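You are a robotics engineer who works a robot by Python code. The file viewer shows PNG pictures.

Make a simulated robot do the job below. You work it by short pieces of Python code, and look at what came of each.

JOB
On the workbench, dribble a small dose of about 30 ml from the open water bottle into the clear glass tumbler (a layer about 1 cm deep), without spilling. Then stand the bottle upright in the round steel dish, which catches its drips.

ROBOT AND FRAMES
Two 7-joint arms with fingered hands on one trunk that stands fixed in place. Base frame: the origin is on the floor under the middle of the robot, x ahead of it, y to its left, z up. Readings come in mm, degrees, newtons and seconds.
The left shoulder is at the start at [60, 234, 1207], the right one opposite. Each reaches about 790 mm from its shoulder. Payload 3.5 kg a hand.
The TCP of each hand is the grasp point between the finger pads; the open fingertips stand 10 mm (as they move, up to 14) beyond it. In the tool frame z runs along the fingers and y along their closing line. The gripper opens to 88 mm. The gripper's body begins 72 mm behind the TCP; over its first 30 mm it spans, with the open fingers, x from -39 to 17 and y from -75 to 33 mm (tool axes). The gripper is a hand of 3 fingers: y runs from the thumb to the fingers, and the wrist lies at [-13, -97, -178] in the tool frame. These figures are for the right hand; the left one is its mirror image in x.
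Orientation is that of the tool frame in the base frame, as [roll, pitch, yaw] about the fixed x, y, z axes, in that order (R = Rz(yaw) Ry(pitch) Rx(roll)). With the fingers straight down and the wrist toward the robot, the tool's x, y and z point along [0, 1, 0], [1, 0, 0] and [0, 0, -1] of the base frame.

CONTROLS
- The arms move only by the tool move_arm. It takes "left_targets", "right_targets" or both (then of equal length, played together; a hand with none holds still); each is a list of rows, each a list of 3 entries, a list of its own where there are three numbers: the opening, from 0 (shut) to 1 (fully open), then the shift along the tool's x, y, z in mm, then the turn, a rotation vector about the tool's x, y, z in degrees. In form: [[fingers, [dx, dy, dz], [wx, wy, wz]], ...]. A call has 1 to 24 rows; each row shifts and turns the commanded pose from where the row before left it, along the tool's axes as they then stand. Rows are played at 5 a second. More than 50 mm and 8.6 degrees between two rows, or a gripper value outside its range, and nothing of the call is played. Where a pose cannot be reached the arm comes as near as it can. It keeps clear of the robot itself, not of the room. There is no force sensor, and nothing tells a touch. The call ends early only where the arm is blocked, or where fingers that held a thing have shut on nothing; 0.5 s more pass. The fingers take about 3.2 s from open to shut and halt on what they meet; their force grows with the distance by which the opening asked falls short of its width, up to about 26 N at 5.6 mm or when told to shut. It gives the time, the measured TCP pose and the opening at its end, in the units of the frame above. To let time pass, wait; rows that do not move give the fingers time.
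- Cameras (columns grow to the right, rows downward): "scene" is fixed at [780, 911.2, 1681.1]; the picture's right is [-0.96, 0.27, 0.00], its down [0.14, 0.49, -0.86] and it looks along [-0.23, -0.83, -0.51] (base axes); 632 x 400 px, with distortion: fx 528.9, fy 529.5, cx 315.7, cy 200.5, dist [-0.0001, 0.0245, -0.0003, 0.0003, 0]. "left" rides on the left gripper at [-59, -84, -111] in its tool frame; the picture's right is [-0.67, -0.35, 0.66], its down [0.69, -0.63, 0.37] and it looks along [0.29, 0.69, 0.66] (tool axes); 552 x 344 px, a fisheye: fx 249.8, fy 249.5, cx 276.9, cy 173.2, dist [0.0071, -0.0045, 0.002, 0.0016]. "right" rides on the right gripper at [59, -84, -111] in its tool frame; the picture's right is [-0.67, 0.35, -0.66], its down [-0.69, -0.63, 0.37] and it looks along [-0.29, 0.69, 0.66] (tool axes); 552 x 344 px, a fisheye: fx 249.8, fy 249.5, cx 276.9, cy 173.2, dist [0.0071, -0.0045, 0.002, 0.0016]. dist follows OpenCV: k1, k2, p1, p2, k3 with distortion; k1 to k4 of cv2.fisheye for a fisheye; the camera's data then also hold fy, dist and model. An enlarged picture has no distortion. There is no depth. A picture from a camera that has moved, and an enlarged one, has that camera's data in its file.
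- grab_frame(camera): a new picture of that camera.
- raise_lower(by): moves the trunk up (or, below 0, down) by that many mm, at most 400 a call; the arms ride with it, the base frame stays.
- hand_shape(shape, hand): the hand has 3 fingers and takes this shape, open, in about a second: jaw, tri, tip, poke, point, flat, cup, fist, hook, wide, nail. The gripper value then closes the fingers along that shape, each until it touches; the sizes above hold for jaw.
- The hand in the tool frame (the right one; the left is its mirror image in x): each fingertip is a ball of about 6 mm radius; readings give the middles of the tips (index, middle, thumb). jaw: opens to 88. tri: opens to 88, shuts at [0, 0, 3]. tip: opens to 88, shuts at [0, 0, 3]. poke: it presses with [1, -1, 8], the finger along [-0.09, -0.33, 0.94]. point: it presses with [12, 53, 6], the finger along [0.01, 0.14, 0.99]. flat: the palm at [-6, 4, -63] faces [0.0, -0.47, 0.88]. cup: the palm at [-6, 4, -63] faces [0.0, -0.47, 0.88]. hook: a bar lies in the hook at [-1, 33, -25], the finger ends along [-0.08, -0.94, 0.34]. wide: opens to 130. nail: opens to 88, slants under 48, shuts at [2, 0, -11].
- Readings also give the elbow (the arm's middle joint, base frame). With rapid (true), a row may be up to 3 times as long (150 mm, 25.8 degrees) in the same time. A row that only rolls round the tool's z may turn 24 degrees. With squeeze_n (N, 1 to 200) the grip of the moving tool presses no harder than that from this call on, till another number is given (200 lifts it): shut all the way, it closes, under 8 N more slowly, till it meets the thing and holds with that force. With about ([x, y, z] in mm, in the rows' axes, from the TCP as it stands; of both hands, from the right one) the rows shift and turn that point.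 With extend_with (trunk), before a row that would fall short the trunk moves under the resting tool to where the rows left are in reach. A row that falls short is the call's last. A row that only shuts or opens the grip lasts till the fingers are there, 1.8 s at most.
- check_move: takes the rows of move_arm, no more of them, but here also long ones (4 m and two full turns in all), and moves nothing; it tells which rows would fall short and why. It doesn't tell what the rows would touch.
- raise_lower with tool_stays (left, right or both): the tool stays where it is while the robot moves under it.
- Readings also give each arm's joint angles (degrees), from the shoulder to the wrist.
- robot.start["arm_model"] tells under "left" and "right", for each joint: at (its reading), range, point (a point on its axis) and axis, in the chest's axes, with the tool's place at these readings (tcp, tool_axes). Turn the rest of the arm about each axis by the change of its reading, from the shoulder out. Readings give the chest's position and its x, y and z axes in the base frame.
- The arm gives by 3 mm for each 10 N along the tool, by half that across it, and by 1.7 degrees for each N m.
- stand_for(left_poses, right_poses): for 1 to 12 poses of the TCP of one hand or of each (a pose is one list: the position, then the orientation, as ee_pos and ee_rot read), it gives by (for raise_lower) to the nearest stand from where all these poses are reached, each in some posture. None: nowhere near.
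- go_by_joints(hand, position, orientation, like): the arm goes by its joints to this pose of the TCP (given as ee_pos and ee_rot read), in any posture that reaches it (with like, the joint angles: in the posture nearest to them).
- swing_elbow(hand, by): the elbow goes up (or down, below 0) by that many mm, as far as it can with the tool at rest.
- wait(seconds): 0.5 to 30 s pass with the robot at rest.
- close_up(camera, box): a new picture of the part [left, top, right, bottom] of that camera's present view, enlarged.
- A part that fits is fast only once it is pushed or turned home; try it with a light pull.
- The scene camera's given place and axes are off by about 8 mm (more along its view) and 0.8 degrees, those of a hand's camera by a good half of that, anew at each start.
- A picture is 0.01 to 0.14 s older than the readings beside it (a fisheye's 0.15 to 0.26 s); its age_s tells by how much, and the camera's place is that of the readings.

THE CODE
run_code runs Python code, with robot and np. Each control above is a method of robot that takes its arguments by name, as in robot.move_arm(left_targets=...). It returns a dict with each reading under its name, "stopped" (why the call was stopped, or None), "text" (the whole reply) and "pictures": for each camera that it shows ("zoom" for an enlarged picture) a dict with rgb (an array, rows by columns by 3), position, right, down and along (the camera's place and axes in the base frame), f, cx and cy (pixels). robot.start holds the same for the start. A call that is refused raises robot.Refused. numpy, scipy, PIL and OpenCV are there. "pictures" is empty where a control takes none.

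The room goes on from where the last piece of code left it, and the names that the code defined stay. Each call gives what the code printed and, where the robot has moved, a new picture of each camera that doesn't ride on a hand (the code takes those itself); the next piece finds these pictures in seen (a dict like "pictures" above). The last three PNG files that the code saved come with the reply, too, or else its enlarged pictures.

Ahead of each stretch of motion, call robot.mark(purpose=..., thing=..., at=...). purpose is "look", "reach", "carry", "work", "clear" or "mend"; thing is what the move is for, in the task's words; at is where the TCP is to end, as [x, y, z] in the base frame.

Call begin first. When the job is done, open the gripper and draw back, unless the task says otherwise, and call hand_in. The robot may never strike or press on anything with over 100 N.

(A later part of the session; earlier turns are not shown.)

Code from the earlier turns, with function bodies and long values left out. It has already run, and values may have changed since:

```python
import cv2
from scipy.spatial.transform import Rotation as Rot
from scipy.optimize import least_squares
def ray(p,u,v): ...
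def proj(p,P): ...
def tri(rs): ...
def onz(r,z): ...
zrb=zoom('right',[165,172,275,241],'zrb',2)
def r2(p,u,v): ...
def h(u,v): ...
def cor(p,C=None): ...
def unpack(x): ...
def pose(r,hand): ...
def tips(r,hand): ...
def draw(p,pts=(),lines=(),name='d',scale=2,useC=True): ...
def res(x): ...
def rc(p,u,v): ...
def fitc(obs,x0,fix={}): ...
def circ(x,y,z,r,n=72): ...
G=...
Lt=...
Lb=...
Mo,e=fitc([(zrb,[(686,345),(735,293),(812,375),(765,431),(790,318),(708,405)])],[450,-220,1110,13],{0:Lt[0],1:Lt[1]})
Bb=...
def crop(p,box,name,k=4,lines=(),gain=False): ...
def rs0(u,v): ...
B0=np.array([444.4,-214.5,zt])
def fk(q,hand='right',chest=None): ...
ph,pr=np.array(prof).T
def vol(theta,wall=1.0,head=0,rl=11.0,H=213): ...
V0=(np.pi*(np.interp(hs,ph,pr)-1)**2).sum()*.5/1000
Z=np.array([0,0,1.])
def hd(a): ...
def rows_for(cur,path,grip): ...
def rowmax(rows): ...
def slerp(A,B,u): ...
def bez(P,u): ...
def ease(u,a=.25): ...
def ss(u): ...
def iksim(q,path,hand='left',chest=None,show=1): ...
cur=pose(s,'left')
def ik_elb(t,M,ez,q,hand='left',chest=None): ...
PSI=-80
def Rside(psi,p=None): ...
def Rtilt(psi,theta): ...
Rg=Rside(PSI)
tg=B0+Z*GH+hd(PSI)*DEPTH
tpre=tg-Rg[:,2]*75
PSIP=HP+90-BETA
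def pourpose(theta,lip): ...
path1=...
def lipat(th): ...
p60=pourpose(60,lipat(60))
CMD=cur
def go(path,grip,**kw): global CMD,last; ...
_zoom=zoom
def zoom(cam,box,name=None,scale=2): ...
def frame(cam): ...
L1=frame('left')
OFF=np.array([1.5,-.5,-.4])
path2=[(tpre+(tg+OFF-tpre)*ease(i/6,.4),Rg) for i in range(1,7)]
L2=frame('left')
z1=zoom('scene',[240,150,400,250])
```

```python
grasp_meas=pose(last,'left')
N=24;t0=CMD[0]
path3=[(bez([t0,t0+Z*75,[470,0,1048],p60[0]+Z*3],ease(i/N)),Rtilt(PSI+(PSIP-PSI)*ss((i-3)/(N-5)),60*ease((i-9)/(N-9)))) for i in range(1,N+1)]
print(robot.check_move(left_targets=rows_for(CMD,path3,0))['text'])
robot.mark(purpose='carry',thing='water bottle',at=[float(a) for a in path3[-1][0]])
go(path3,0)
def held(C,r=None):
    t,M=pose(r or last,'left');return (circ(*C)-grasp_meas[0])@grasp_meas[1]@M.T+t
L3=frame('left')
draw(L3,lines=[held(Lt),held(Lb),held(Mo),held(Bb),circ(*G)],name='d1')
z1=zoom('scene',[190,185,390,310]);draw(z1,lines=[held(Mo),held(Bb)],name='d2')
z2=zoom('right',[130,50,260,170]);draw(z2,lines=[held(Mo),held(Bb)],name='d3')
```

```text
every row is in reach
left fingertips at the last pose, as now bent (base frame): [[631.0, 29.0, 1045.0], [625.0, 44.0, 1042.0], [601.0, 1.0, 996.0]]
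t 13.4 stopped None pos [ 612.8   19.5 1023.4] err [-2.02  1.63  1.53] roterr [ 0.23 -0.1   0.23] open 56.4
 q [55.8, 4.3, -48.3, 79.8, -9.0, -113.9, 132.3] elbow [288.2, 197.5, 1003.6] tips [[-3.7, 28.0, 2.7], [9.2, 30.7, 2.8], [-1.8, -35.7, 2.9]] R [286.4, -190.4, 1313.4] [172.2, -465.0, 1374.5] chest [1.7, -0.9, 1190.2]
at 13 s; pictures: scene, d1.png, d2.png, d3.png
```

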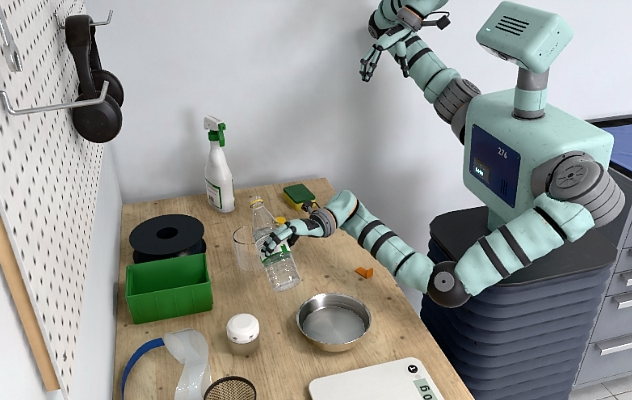

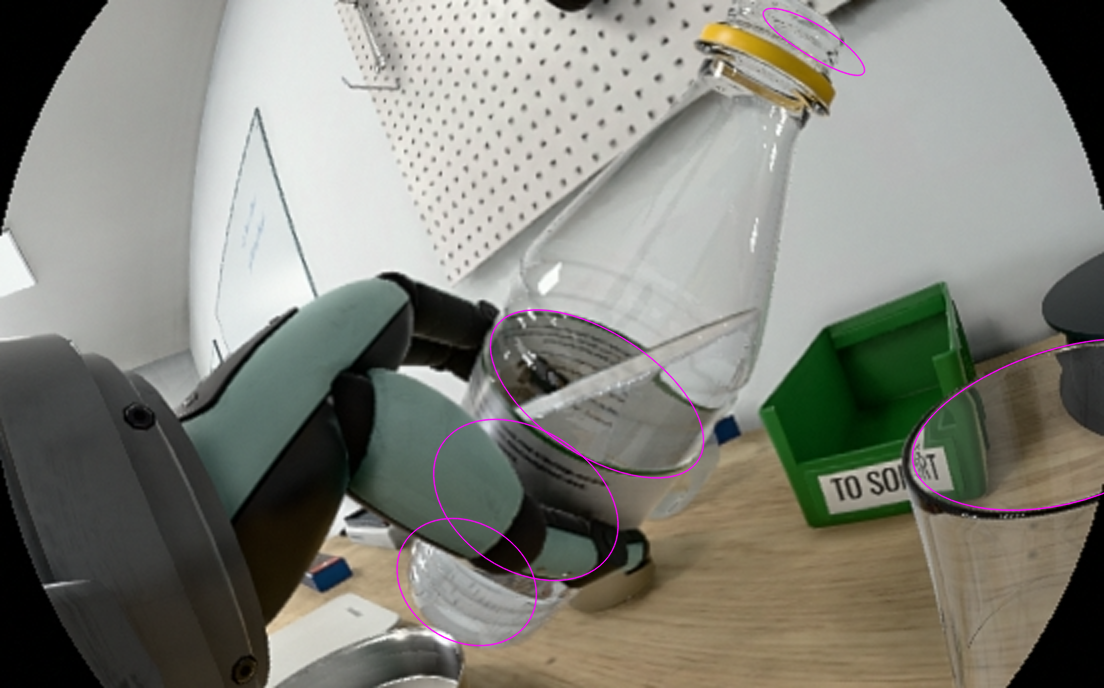

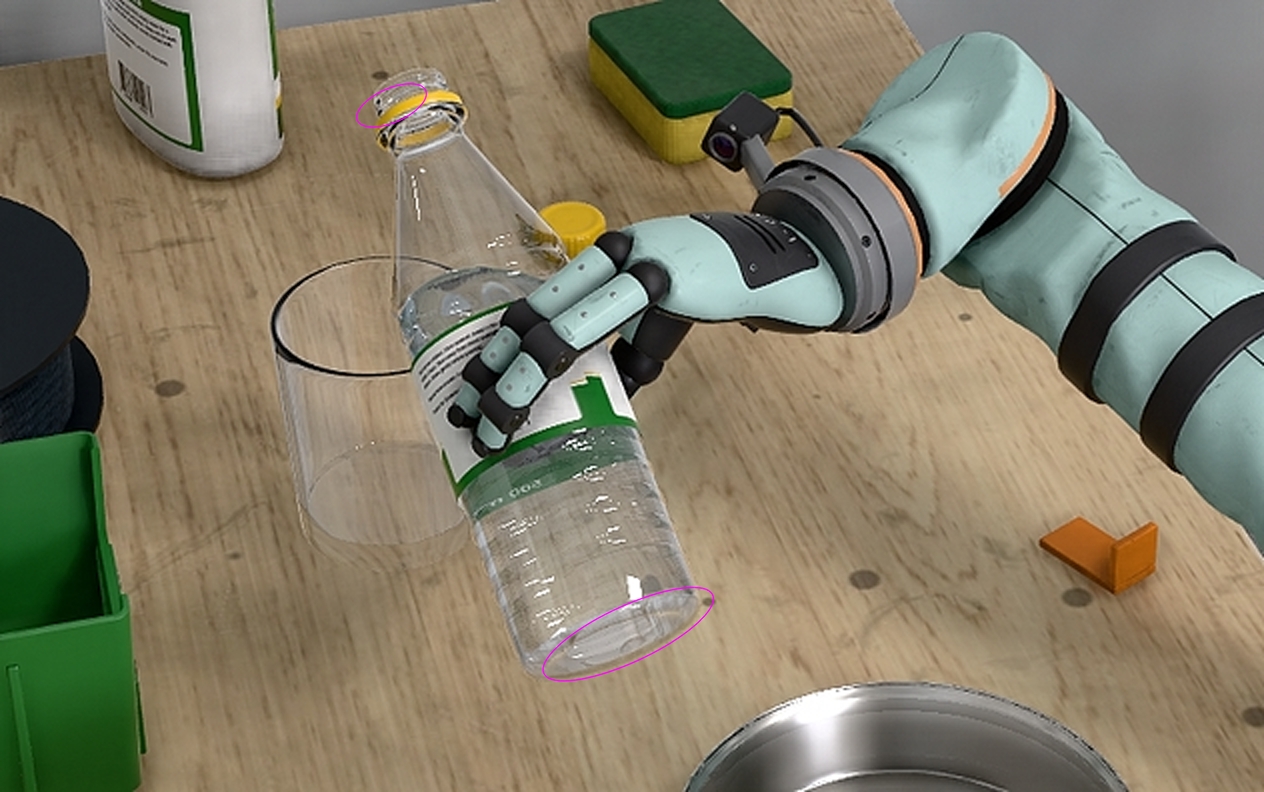

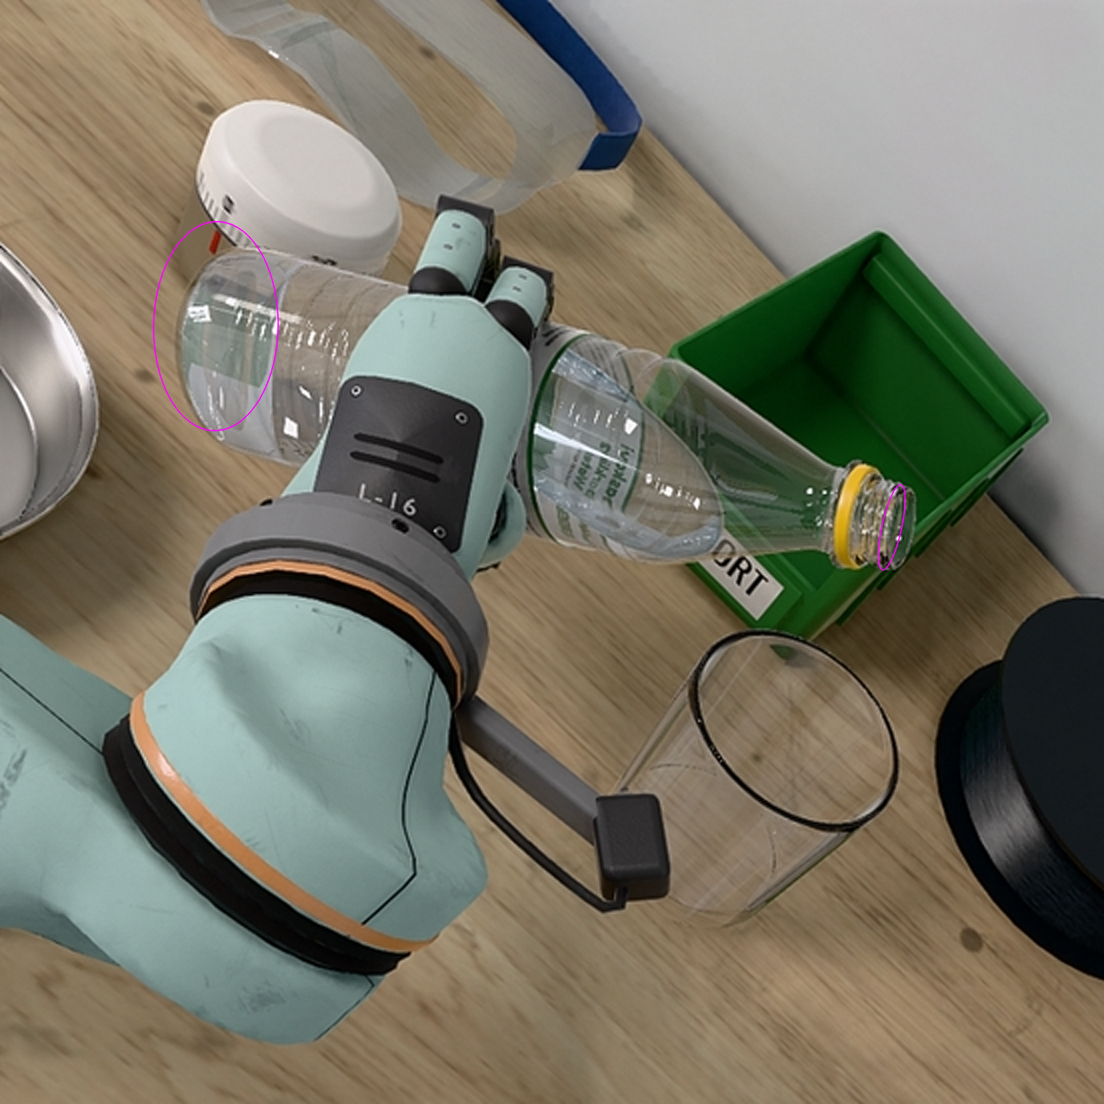

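```python
def rays_all(p,uv):
    q=cor(p)
    if 'dist' not in p:
        d=np.stack([(uv[:,0]-q['cx'])/q['f'],(uv[:,1]-q['cy'])/q.get('fy',q['f']),np.ones(len(uv))],1)@np.stack([q['right'],q['down'],q['along']])
        return q['position'],d/np.linalg.norm(d,axis=1)[:,None]
    return q['position'],np.array([ray(q,u,v)[1] for u,v in uv])
def ring(b,a,hh,r,n=240):
    e1=np.cross(a,[1,0,0]);e1/=np.linalg.norm(e1);e2=np.cross(a,e1);t=np.linspace(0,2*np.pi,n+1)
    return b+a*hh+r*(np.outer(np.cos(t),e1)+np.outer(np.sin(t),e2))
def rdist(o,d,P):
    V=P-o;return np.sqrt(np.maximum((V**2).sum(1)[None]-(d@V.T)**2,0)).min(1)
def masks(p):
    hsv=cv2.cvtColor(p['rgb'],cv2.COLOR_RGB2HSV).astype(int);H_,S_,V_=hsv[...,0],hsv[...,1],hsv[...,2]
    return (H_>17)&(H_<30)&(S_>165)&(V_>110),(H_>45)&(H_<75)&(S_>110)&(V_>25)
HY,RY=197.,15.6
def fitbottle(pics,b,a,green=(),tol=9):
    obs=[]
    for p in pics:
        v,u=np.nonzero(masks(p)[0]);uv=np.stack([u,v],1)[::max(1,len(u)//600)]
        if len(uv)==0: continue
        o,d=rays_all(p,uv);k=rdist(o,d,ring(b,a,HY,RY))<tol
        if k.sum()>10: obs.append((o,d[k],HY,RY))
    for p in green:
        v,u=np.nonzero(masks(p)[1]);uv=np.stack([u,v],1)[::max(1,len(u)//3000)]
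        o,d=rays_all(p,uv);k=rdist(o,d,ring(b,a,111.5,32.6))<4
        if k.sum()>10: obs.append((o,d[k],111.5,32.6))
    e1=np.cross(a,[1,0,0]);e1/=np.linalg.norm(e1);e2=np.cross(a,e1)
    def ba(x):
        a2=a+(e1*x[3]+e2*x[4])/57.3;a2/=np.linalg.norm(a2);return b+a*80+x[:3]-a2*80,a2
    def f(x):
        b2,a2=ba(x)
        return np.concatenate([rdist(o,d,ring(b2,a2,hh,r,720))/np.sqrt(len(d))*3 for o,d,hh,r in obs]+[x[:3]/2,x[3:]/20])
    so=least_squares(f,np.zeros(5),diff_step=None,x_scale=1,jac=lambda x:np.stack([(f(x+e*.05)-f(x-e*.05))/.1 for e in np.eye(5)],1))
    return ba(so.x)
def boxat(cam,P,w,ref=None):
    u,v=proj(cor(ref or frame(cam)),P)[0];W,Hh=(632,400) if cam=='scene' else (552,344)
    hh=w*.63 if cam=='scene' else w
    u=np.clip(u,w/2,W-w/2);v=np.clip(v,hh/2,Hh-hh/2)
    return [u-w/2,v-hh/2,u+w/2,v+hh/2]
bt=grasp_meas[1].T@(B0-grasp_meas[0]);at=grasp_meas[1].T@Z
t,M=pose(last,'left');b,a=t+M@bt,M@at
zy_s=zoom('scene',boxat('scene',b+a*170,105));zy_r=zoom('right',boxat('right',b+a*170,92))
zy_l=zoom('left',[330,0,450,120]);zg_l=zoom('left',[215,130,375,290])
b,a=fitbottle([zy_s,zy_r,zy_l],b,a,[zg_l],14);b,a=fitbottle([zy_s,zy_r,zy_l],b,a,[zg_l],6)
def report(b,a):
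    dn=-Z+a*a[2];dn/=np.linalg.norm(dn);lp=b+a*213+dn*13
    print('tilt',round(np.degrees(np.arccos(a[2])),2),'head',round(np.degrees(np.arctan2(a[1],a[0])),1),'lip',lp,'lip-rim',lp-G[:3],'low',b+dn*32)
    return lp
report(b,a);print('in tool',M.T@(b+a*80-t),M.T@a,'was',bt+at*80,at)
def brings(b,a): return [ring(b,a,213,13),ring(b,a,HY,RY),ring(b,a,111.5,32.6),ring(b,a,63.4,32.6),ring(b,a,2,30)]
draw(z1,lines=brings(b,a),name='d1');draw(z2,lines=brings(b,a),name='d2');draw(L3,lines=brings(b,a),name='d3')
```

```text
tilt 59.93 head -73.9 lip [ 631.83 -100.02 1085.27] lip-rim [-6.86 10.55 93.64] low [583.45  67.98 962.11]
in tool [  2.18  -3.12 -15.76] [-0.96  0.04 -0.26] was [ 3.01 -0.38 -4.54] [-0.95 -0.   -0.31]
at 13 s; pictures: d1.png, d2.png, d3.png
```

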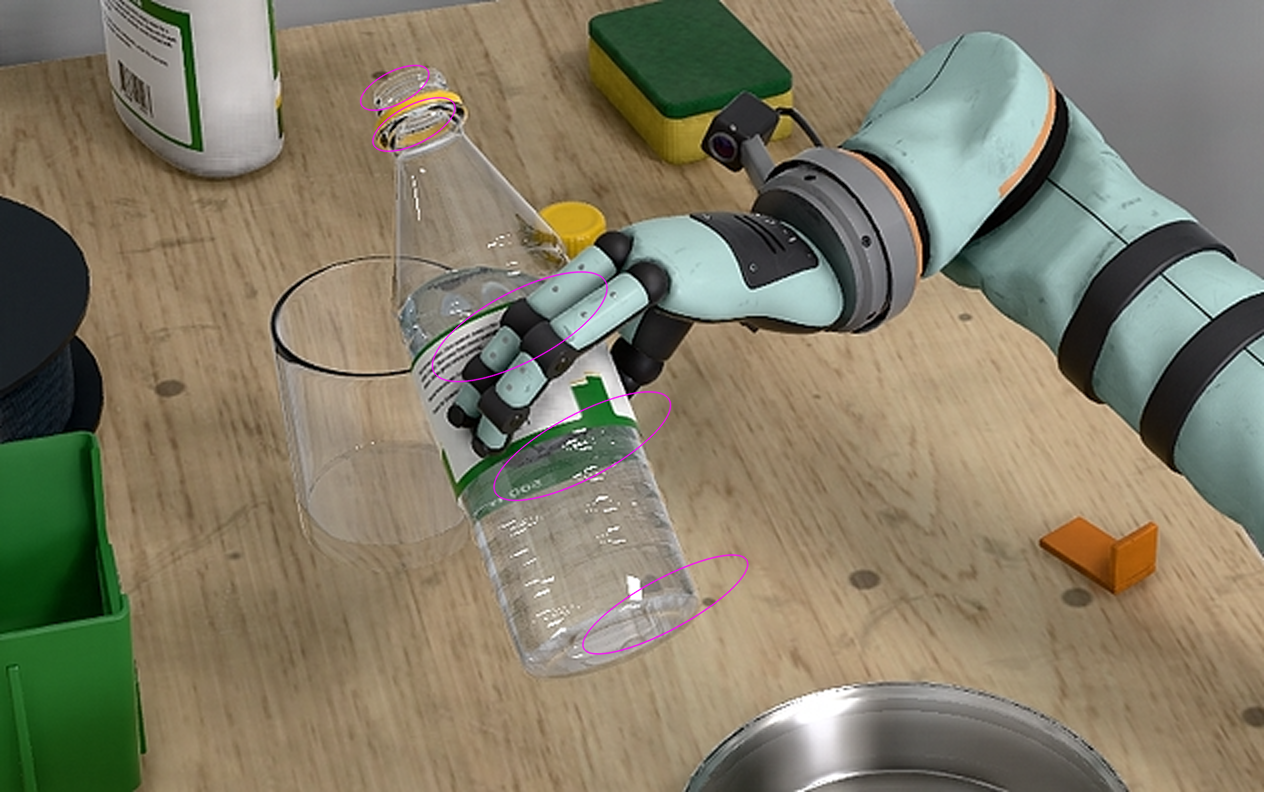

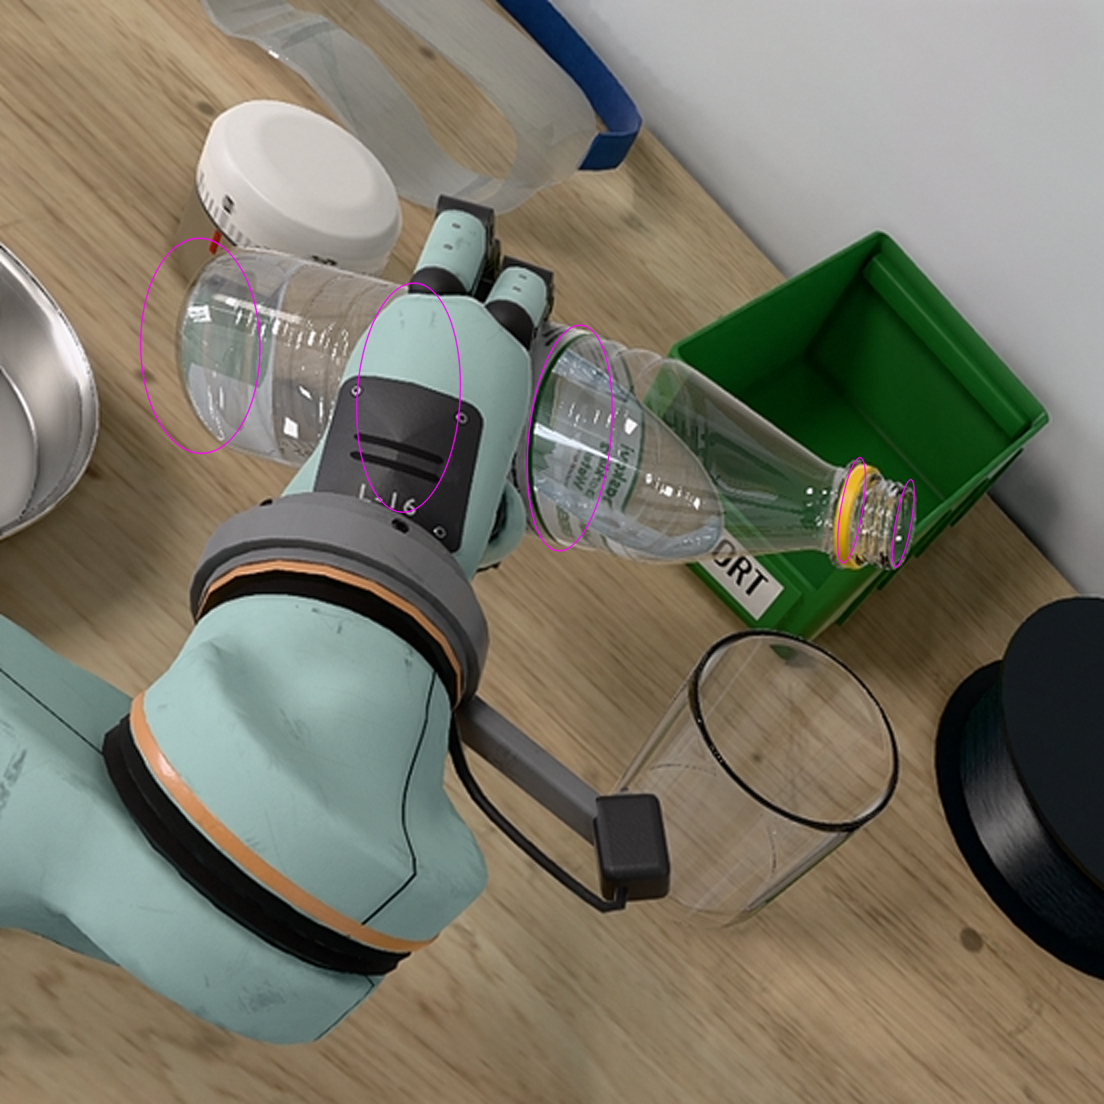

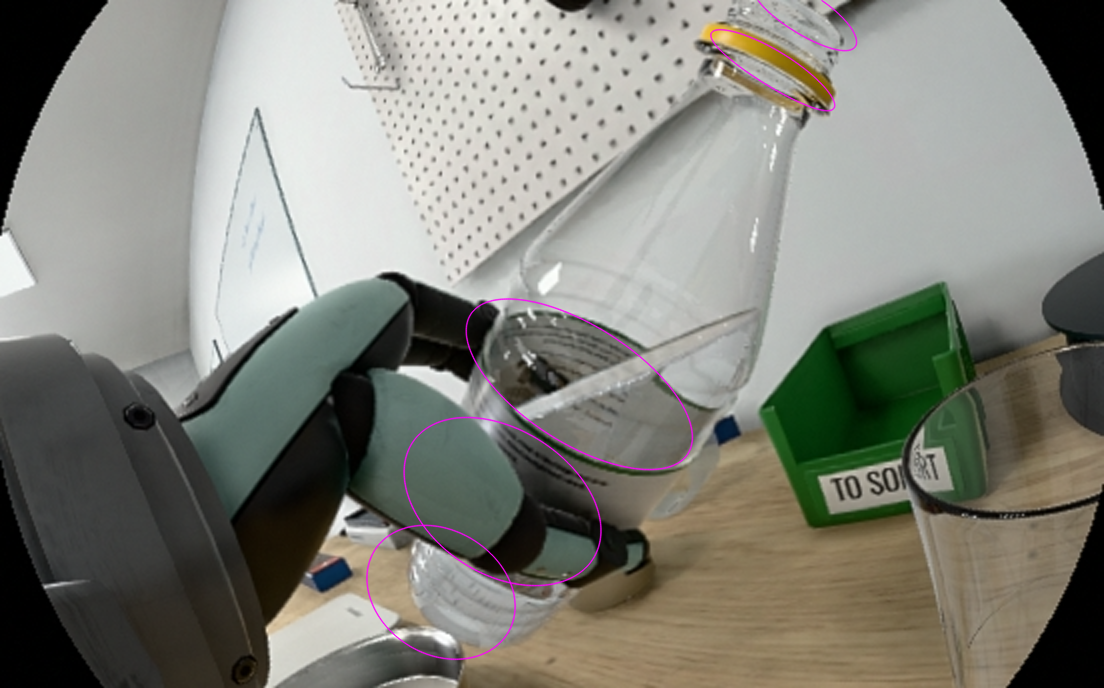

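```python
def mid(p,u1,v1,u2,v2):
    o,d1=rc(p,u1,v1);_,d2=rc(p,u2,v2);d=d1+d2;return o,d/np.linalg.norm(d)
# ring height and radius from the standing bottle
rr=[mid(L1,822,224,897,276),mid(zrb,652,312,768,455)];print('ring standing',tri(rr)[0]-B0,tri(rr)[1])
def fitaxis(obs,b,a):
    def ba(x): return x[:3],x[3:]/np.linalg.norm(x[3:])
    def f(x):
        b,a=ba(x);r=[np.linalg.norm(x[3:])-1]
        for (o,d),hh,w in obs:
            if hh is None: n=np.cross(d,a);r.append(w*(b-o)@n/np.linalg.norm(n))
            else: r+=list(w*np.cross(b+a*hh-o,d))
        return np.array(r)
    so=least_squares(f,np.r_[b,a]);print('res',so.fun);return ba(so.x)
b,a=fitaxis([(mid(z1,376,142,464,99),197,1),(mid(z1,530,668,697,597),None,1),(mid(z1,459,497,637,425),63.4,1),
 (mid(z2,866,464,850,569),197,1),(mid(z2,300,259,262,456),None,1),(mid(L3,700,34,832,102),197,1),(mid(L3,488,345,700,455),None,1)],t+M@bt,M@at)
report(b,a);print('in tool',M.T@(b+a*80-t),M.T@a,'was',bt+at*80,at,np.degrees(np.arccos(at@M.T@a)))
draw(z1,lines=brings(b,a),name='d1');draw(z2,lines=brings(b,a),name='d2');draw(L3,lines=brings(b,a),name='d3')
```

```text
ring standing [  0.2    0.42 199.94] [np.float64(0.19140893604604006), np.float64(0.19140893604612697)]
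res [ 0.    0.35  0.18 -0.41 -0.07  0.05 -0.01  0.   -0.98 -0.75 -1.31  0.07 -0.46  0.08  1.33 -0.12]
tilt 57.18 head -80.5 lip [ 627.45 -101.93 1087.09] lip-rim [-11.24   8.64  95.46] low [599.68  64.47 955.68]
in tool [-2.17 -2.54 -6.1 ] [-0.93  0.02 -0.37] was [ 3.01 -0.38 -4.54] [-0.95 -0.   -0.31] 3.8217246626836174
at 13 s; pictures: d1.png, d2.png, d3.png
```

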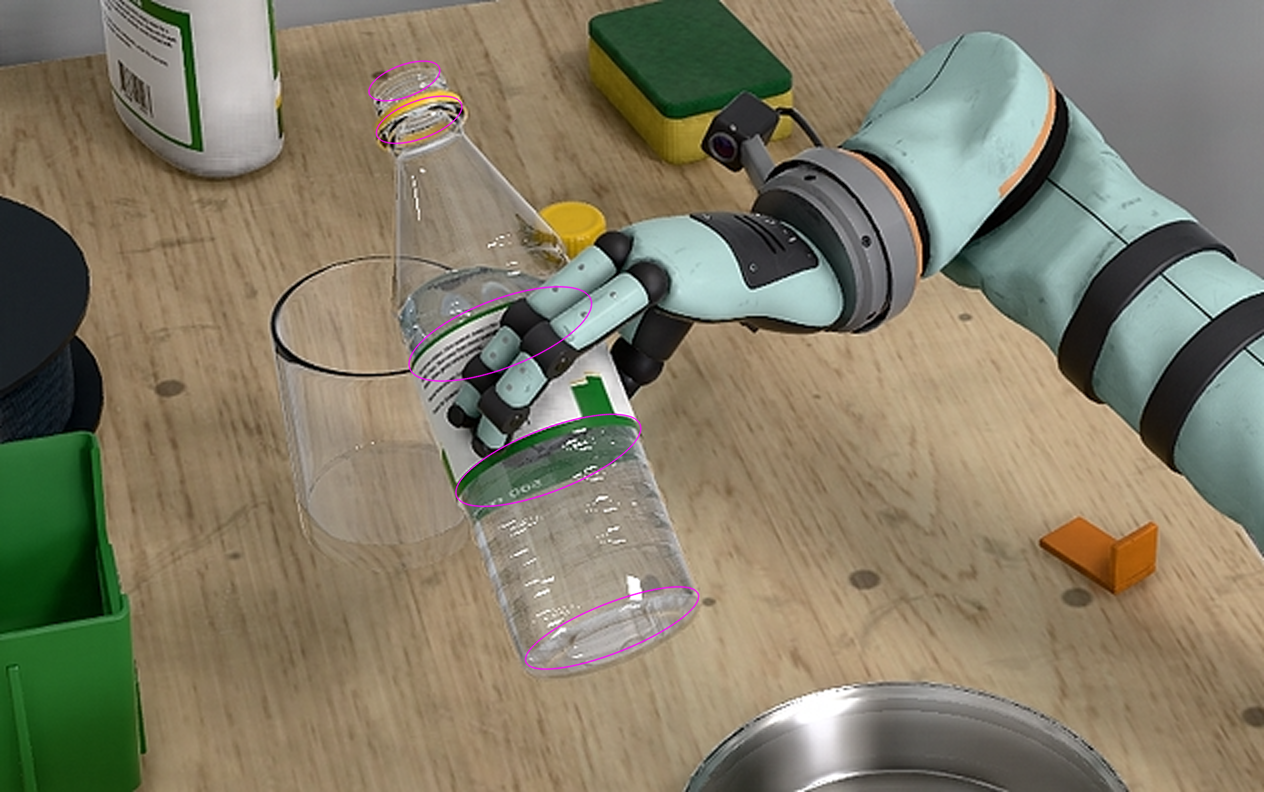

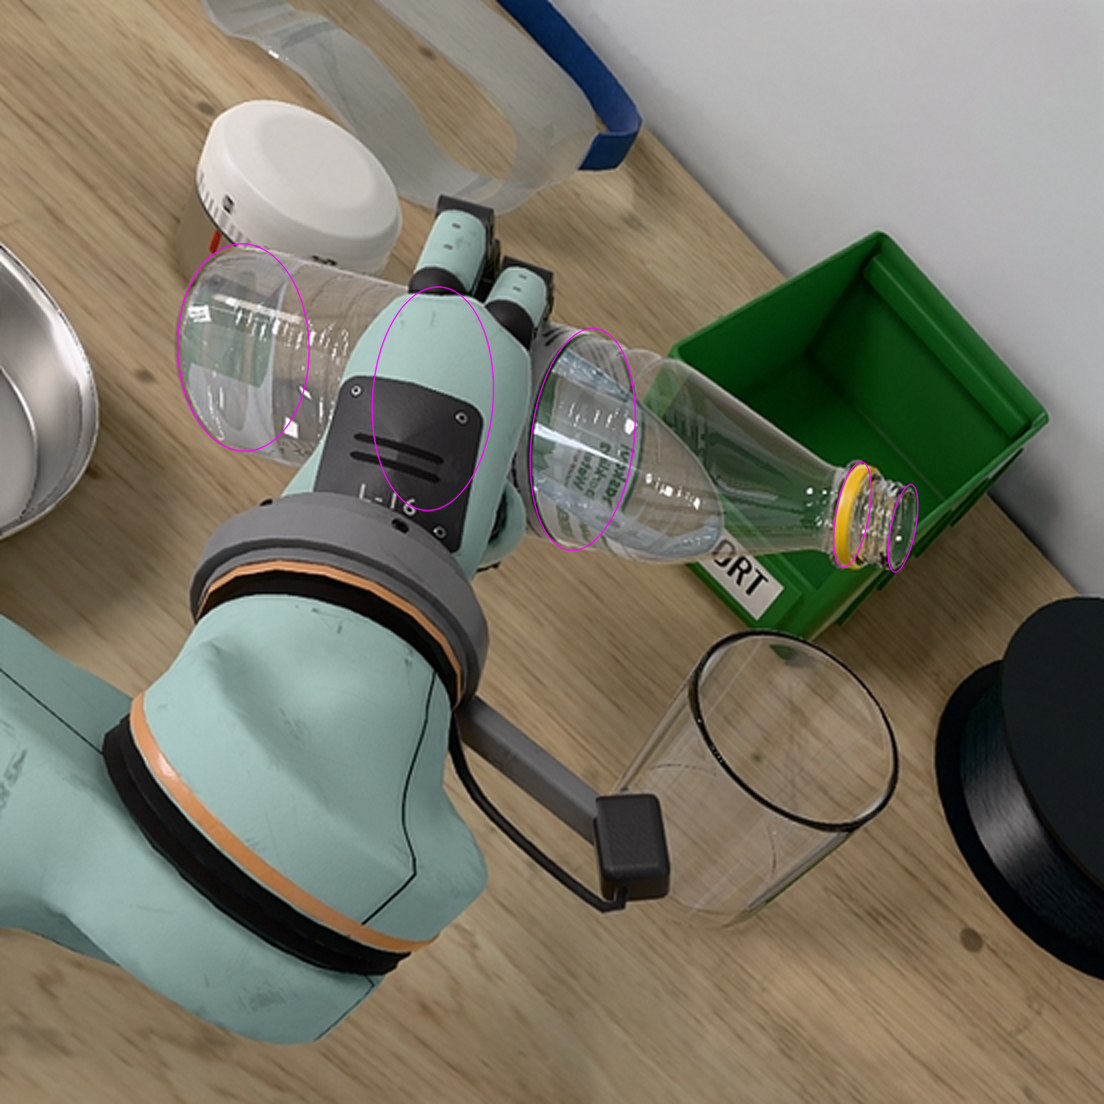

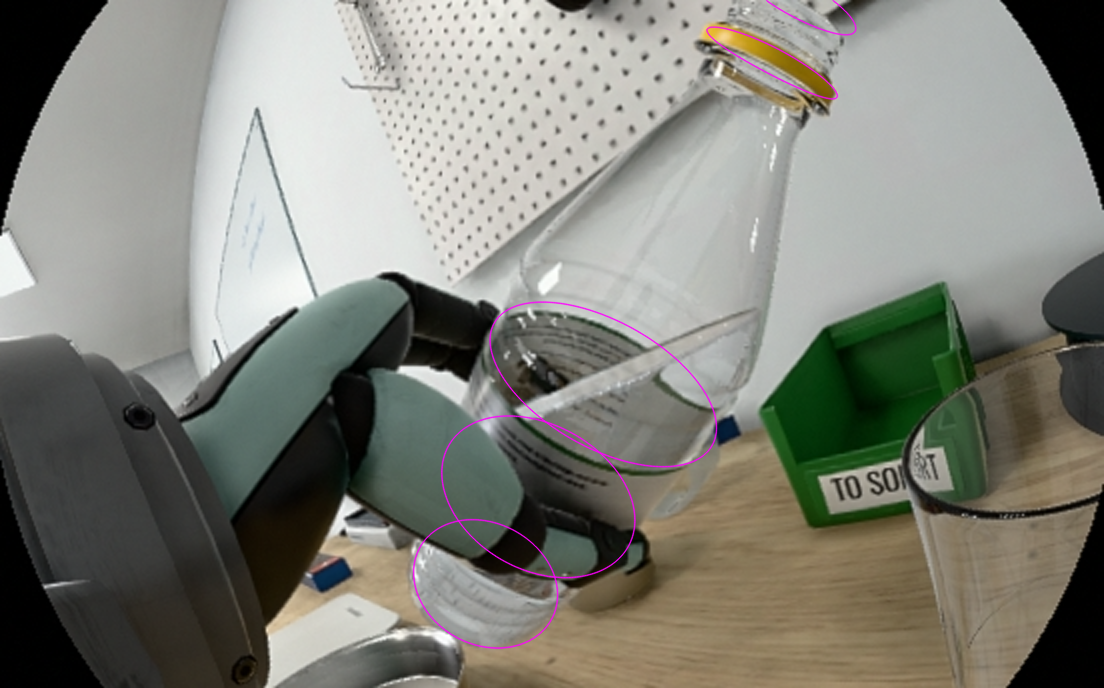

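```python
HY=200.;b=b-3*a
def setheld(b,a):
    global btc,atc
    btc=CMD[1].T@(b-CMD[0]);atc=CMD[1].T@a
setheld(b,a)
def pp2(theta,hp,lip):
    a=CMD[1]@atc;th0=np.degrees(np.arccos(a[2]));h0=np.degrees(np.arctan2(a[1],a[0]))
    M=Rot.from_rotvec(np.cross(Z,hd(hp))*np.radians(theta-th0)).as_matrix()@Rot.from_rotvec(Z*np.radians(hp-h0)).as_matrix()@CMD[1]
    a=M@atc;dn=-Z+a*a[2];dn/=np.linalg.norm(dn)
    return lip-(M@btc+a*213+dn*13),M
def ringpix():
    p=zoom('left',[330,0,450,120]);m=masks(p)[0];v,u=np.nonzero(m);return p,(round(u.mean(),1),round(v.mean(),1),len(u))
print(ringpix()[1])
HP=-76
lp0=report(b,a);lp1=np.array([G[0],G[1],1028])-hd(HP)*10
N=10
path=[pp2(57.2+(75-57.2)*ease(i/N,.4),-80.5+(HP+80.5)*ease(i/N,.4),lp0+(lp1-lp0)*ease(i/N,.4)) for i in range(1,N+1)]
robot.mark(purpose='work',thing='pour water from the bottle into the glass tumbler',at=[float(x) for x in pp2(82,HP,lp1-Z*18)[0]])
go(path,0)
def look():
    global b,a,z1,z2,L3
    b,a=CMD[0]+CMD[1]@btc,CMD[1]@atc;report(b,a);print(ringpix()[1])
    L3=frame('left');z1=zoom('scene',[200,205,330,287]);z2=zoom('right',[160,85,252,177])
    draw(z1,lines=brings(b,a)[:2],name='d1');draw(z2,lines=brings(b,a)[:2],name='d2');draw(L3,lines=[],name='d3')
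look()
```

```text
(np.float64(217.5), np.float64(229.0), 9673)
tilt 57.18 head -80.5 lip [ 627.04  -99.45 1085.46] lip-rim [-11.65  11.13  93.83] low [599.26  66.96 954.05]
t 15.6 stopped None pos [ 611.    29.2 1004.9] err [-0.5   0.68  1.42] roterr [-0.23  0.16 -0.31] open 53.8
 q [57.6, 3.6, -53.4, 72.8, -9.0, -119.0, 125.2] elbow [290.9, 189.9, 1011.3] tips [[-5.4, 28.4, 2.6], [9.4, 29.9, 3.8], [0.5, -34.4, 2.5]] R [286.5, -190.4, 1313.4] [172.2, -465.0, 1374.5] chest [1.8, -0.9, 1190.3]
tilt 75.0 head -76.0 lip [ 636.27 -100.87 1028.  ] lip-rim [-2.42  9.7  36.37] low [587.69  93.99 954.52]
(np.float64(222.7), np.float64(236.7), 10102)
at 16 s; pictures: scene, d1.png, d2.png, d3.png
```

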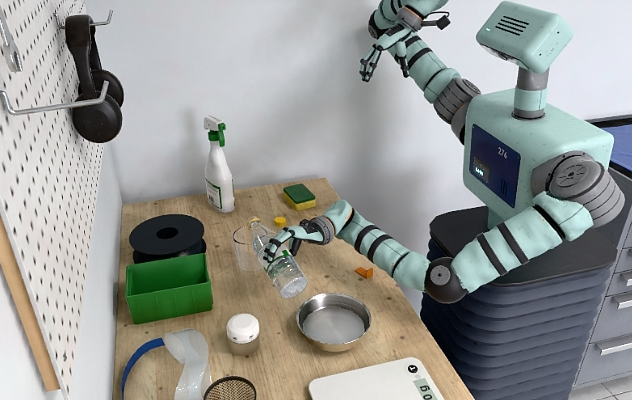

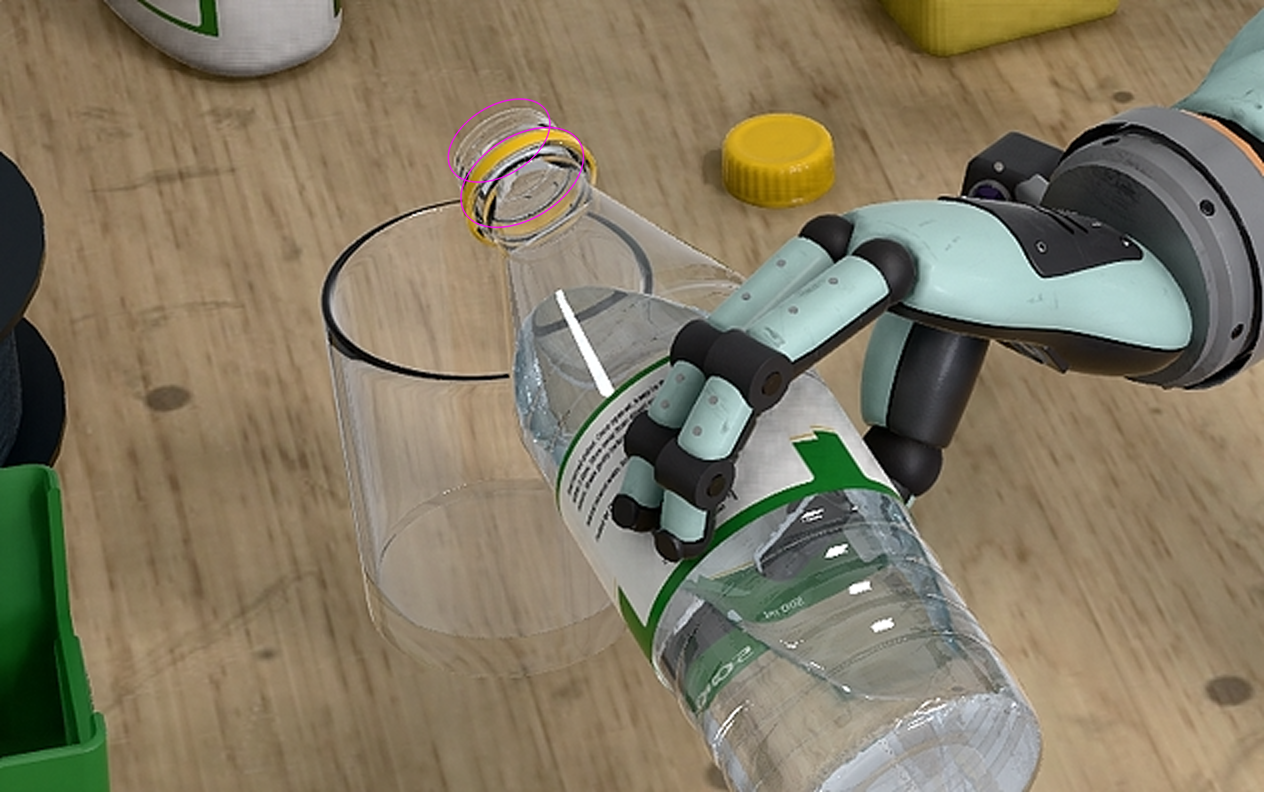

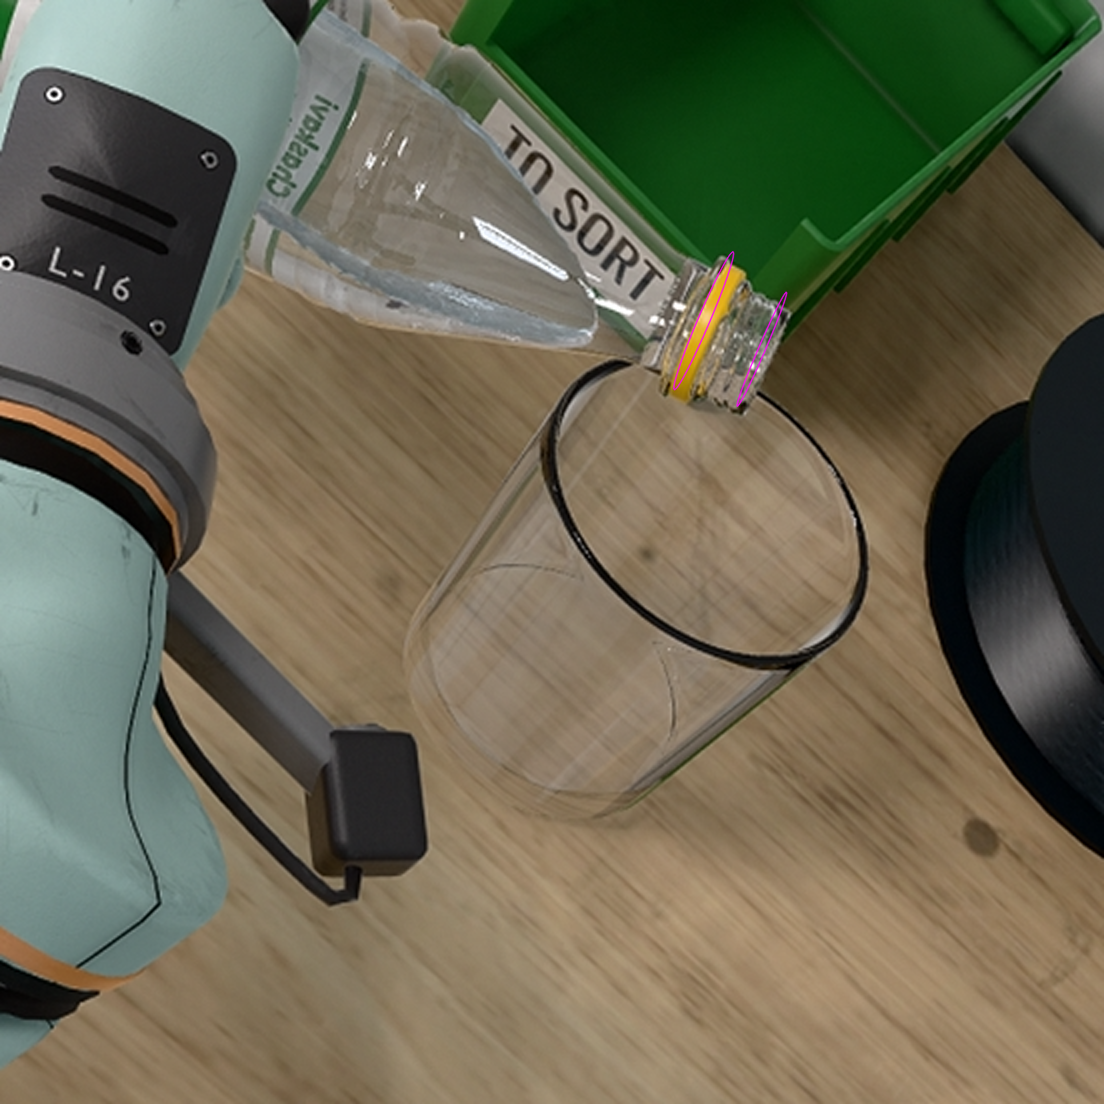

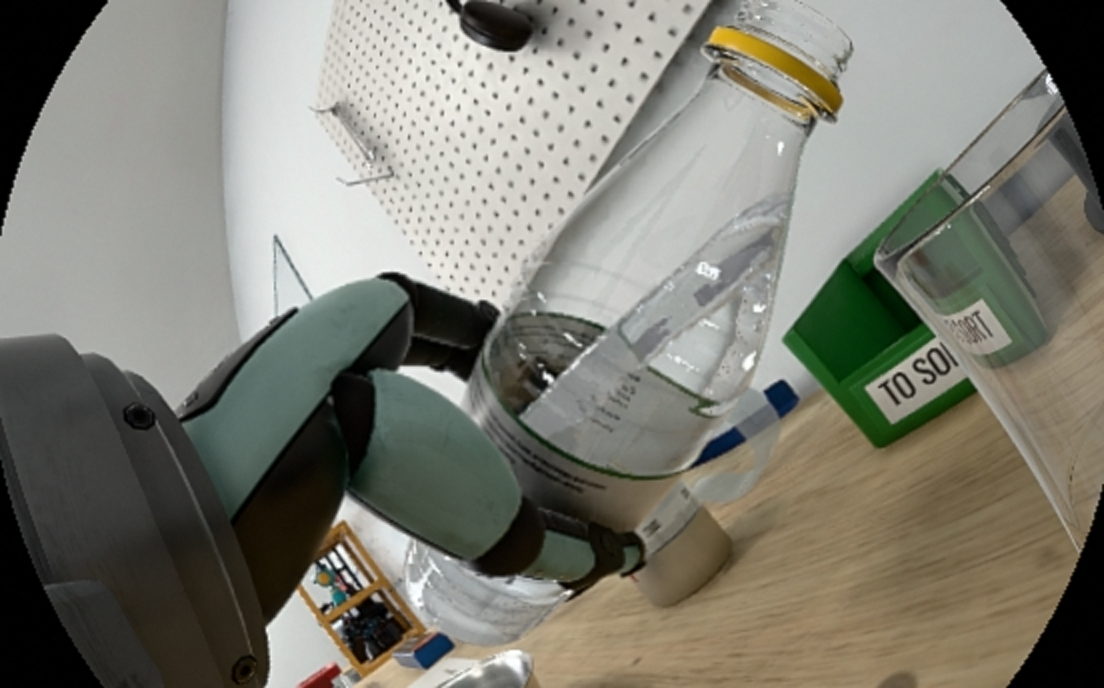

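```python
z3=zoom('scene',[190,185,390,310],'d4');z4=zoom('right',[130,50,260,170])
b,a=fitaxis([(mid(z1,470,228,592,152),200,1),(mid(z1,652,655,908,500),63.4,1),
 (mid(z2,740,268,680,402),200,1),(mid(z2,410,25,290,305),None,1),(mid(L3,707,38,840,110),200,1),(mid(L3,488,345,702,455),111,1)],b,a)
report(b,a)
print('water tip',tri([rc(z2,597,330),rc(L3,789,198)]))
def surface(b,a,V,wall=1.5):
    from scipy.optimize import brentq
    th=np.degrees(np.arccos(a[2]));hdd=brentq(lambda x:vol(th,head=x)-V,-150,20)
    dn=-Z+a*a[2];dn/=np.linalg.norm(dn);sd=np.cross(a,dn)
    hs=np.arange(2,213,.5);r=np.minimum(np.interp(hs,ph,pr)-wall,np.where(hs>190,11,99));t_=np.radians(th)
    d0=((hs-213)*np.cos(t_)+11*np.sin(t_)-hdd)/np.sin(t_);k=abs(d0)<r;w=np.sqrt(r[k]**2-d0[k]**2)
    C=b+np.outer(hs[k],a)+np.outer(d0[k],dn);P=np.r_[C+np.outer(w,sd),(C-np.outer(w,sd))[::-1]]
    print('head',hdd,'tip',C[-1]);return np.r_[P,P[:1]]
Sf=surface(b,a,V0)
draw(z3,lines=[Sf]+brings(b,a),name='d1');draw(z2,lines=[Sf],name='d2');draw(L3,lines=[Sf,circ(*G),circ(G[0],G[1],920,33.5),circ(G[0],G[1],911,33)],name='d3')
gs0=zoom('scene',[215,222,291,276]);gr0=zoom('right',[180,105,240,165]);gl0=zoom('left',[440,150,552,290])
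```

```text
res [-0.    1.71 -0.29  0.05 -2.88 -1.03  2.12 -1.41 -1.87 -1.73 -2.05 -0.47 -1.22  2.19 -1.28  0.89  2.68]
tilt 76.86 head -76.3 lip [ 633.98 -101.34 1025.27] lip-rim [-4.71  9.23 33.64] low [585.83  95.98 958.36]
water tip (array([ 627.97,  -68.41, 1016.47]), [np.float64(2.4964152200451544), np.float64(2.496415220045144)])
head -8.803314389769467 tip [ 627.42  -74.46 1018.41]
at 17 s; pictures: d1.png, d2.png, d3.png
```

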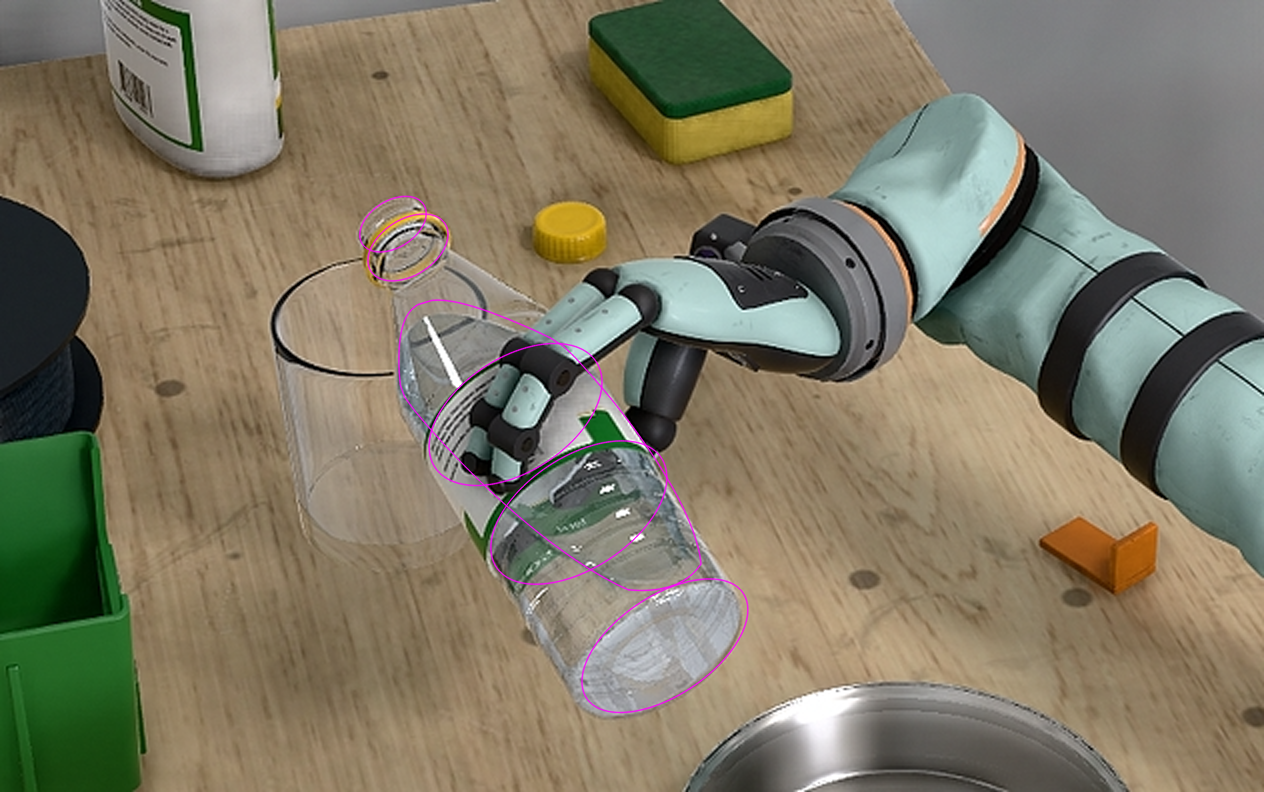

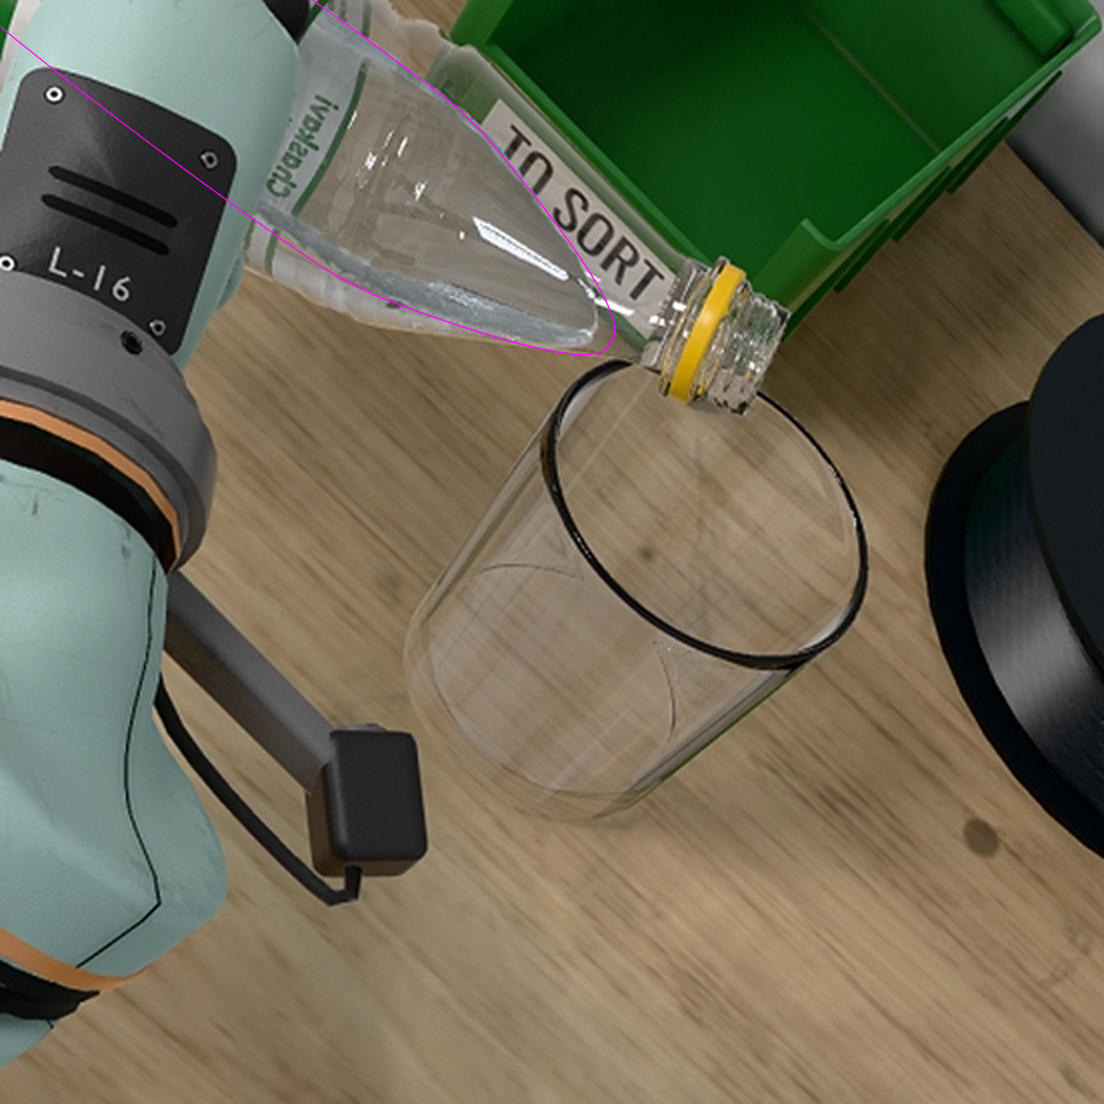

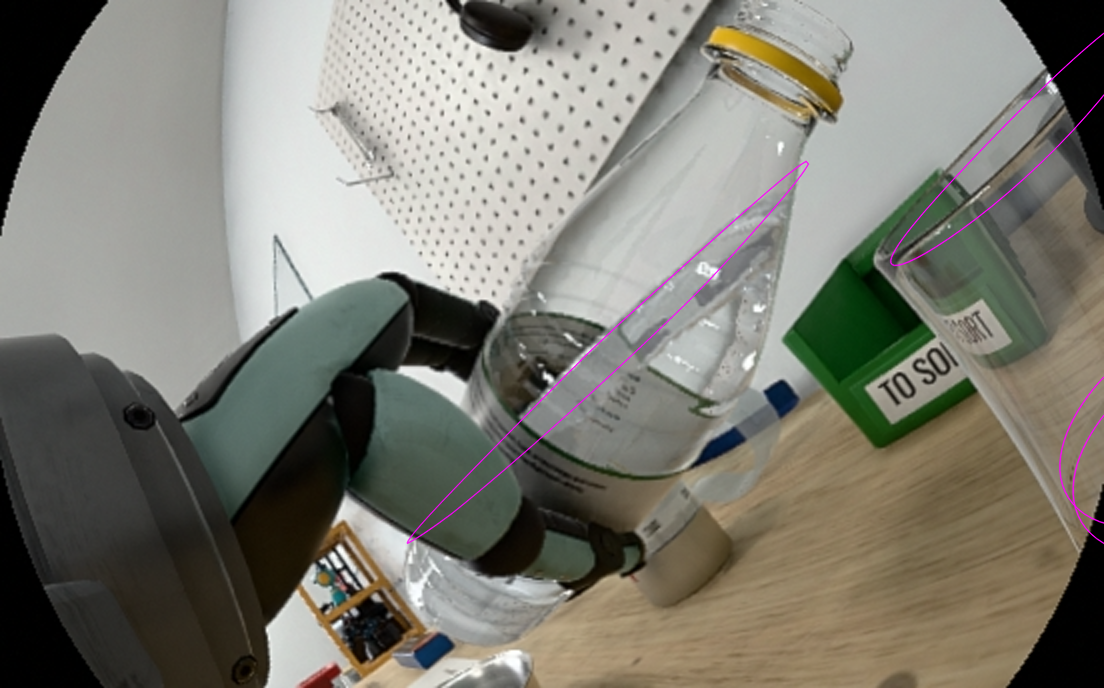

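```python
lp0=report(b,a)
a=hd(-76.3)*np.sin(np.radians(76))+Z*np.cos(np.radians(76));dn=-Z+a*a[2];dn/=np.linalg.norm(dn);b=lp0-a*213-dn*13
setheld(b,a);HP=-76.3;TH=76.;LIP=lp0
def tilt_to(th,lip=None,N=4):
    global TH,LIP
    lip=LIP if lip is None else lip
    path=[pp2(TH+(th-TH)*ease(i/N,.4),HP,LIP+(lip-LIP)*ease(i/N,.4)) for i in range(1,N+1)]
    go(path,0);TH,LIP=th,lip
def look():
    global b,a,z1,z2,zl
    b,a=CMD[0]+CMD[1]@btc,CMD[1]@atc
    z1=zoom('scene',[200,211,305,277],'d1');z2=zoom('right',[160,85,252,177],'d2');zl=zoom('left',[340,0,500,160],'d3')
    v,u=np.nonzero(masks(zl)[0]);print('ring',u.mean().round(1),v.mean().round(1))
tilt_to(80,np.array([G[0],G[1],1012])-hd(HP)*9,6)
look()
```

```text
tilt 76.86 head -76.3 lip [ 633.98 -101.34 1025.27] lip-rim [-4.71  9.23 33.64] low [585.83  95.98 958.36]
t 17.9 stopped None pos [ 612.4   29.4 1000.5] err [-1.4   0.21  1.06] roterr [0.11 0.16 0.01] open 53.2
 q [58.3, 3.6, -55.0, 70.9, -9.3, -118.7, 123.1] elbow [292.0, 186.4, 1014.9] tips [[-5.9, 26.7, 2.9], [9.1, 29.8, 2.4], [0.1, -36.9, 3.6]] R [286.5, -190.5, 1313.3] [172.2, -465.0, 1374.5] chest [1.8, -1.0, 1190.3]
ring 133.2 381.6
at 18 s; pictures: scene, d1.png, d2.png, d3.png
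```

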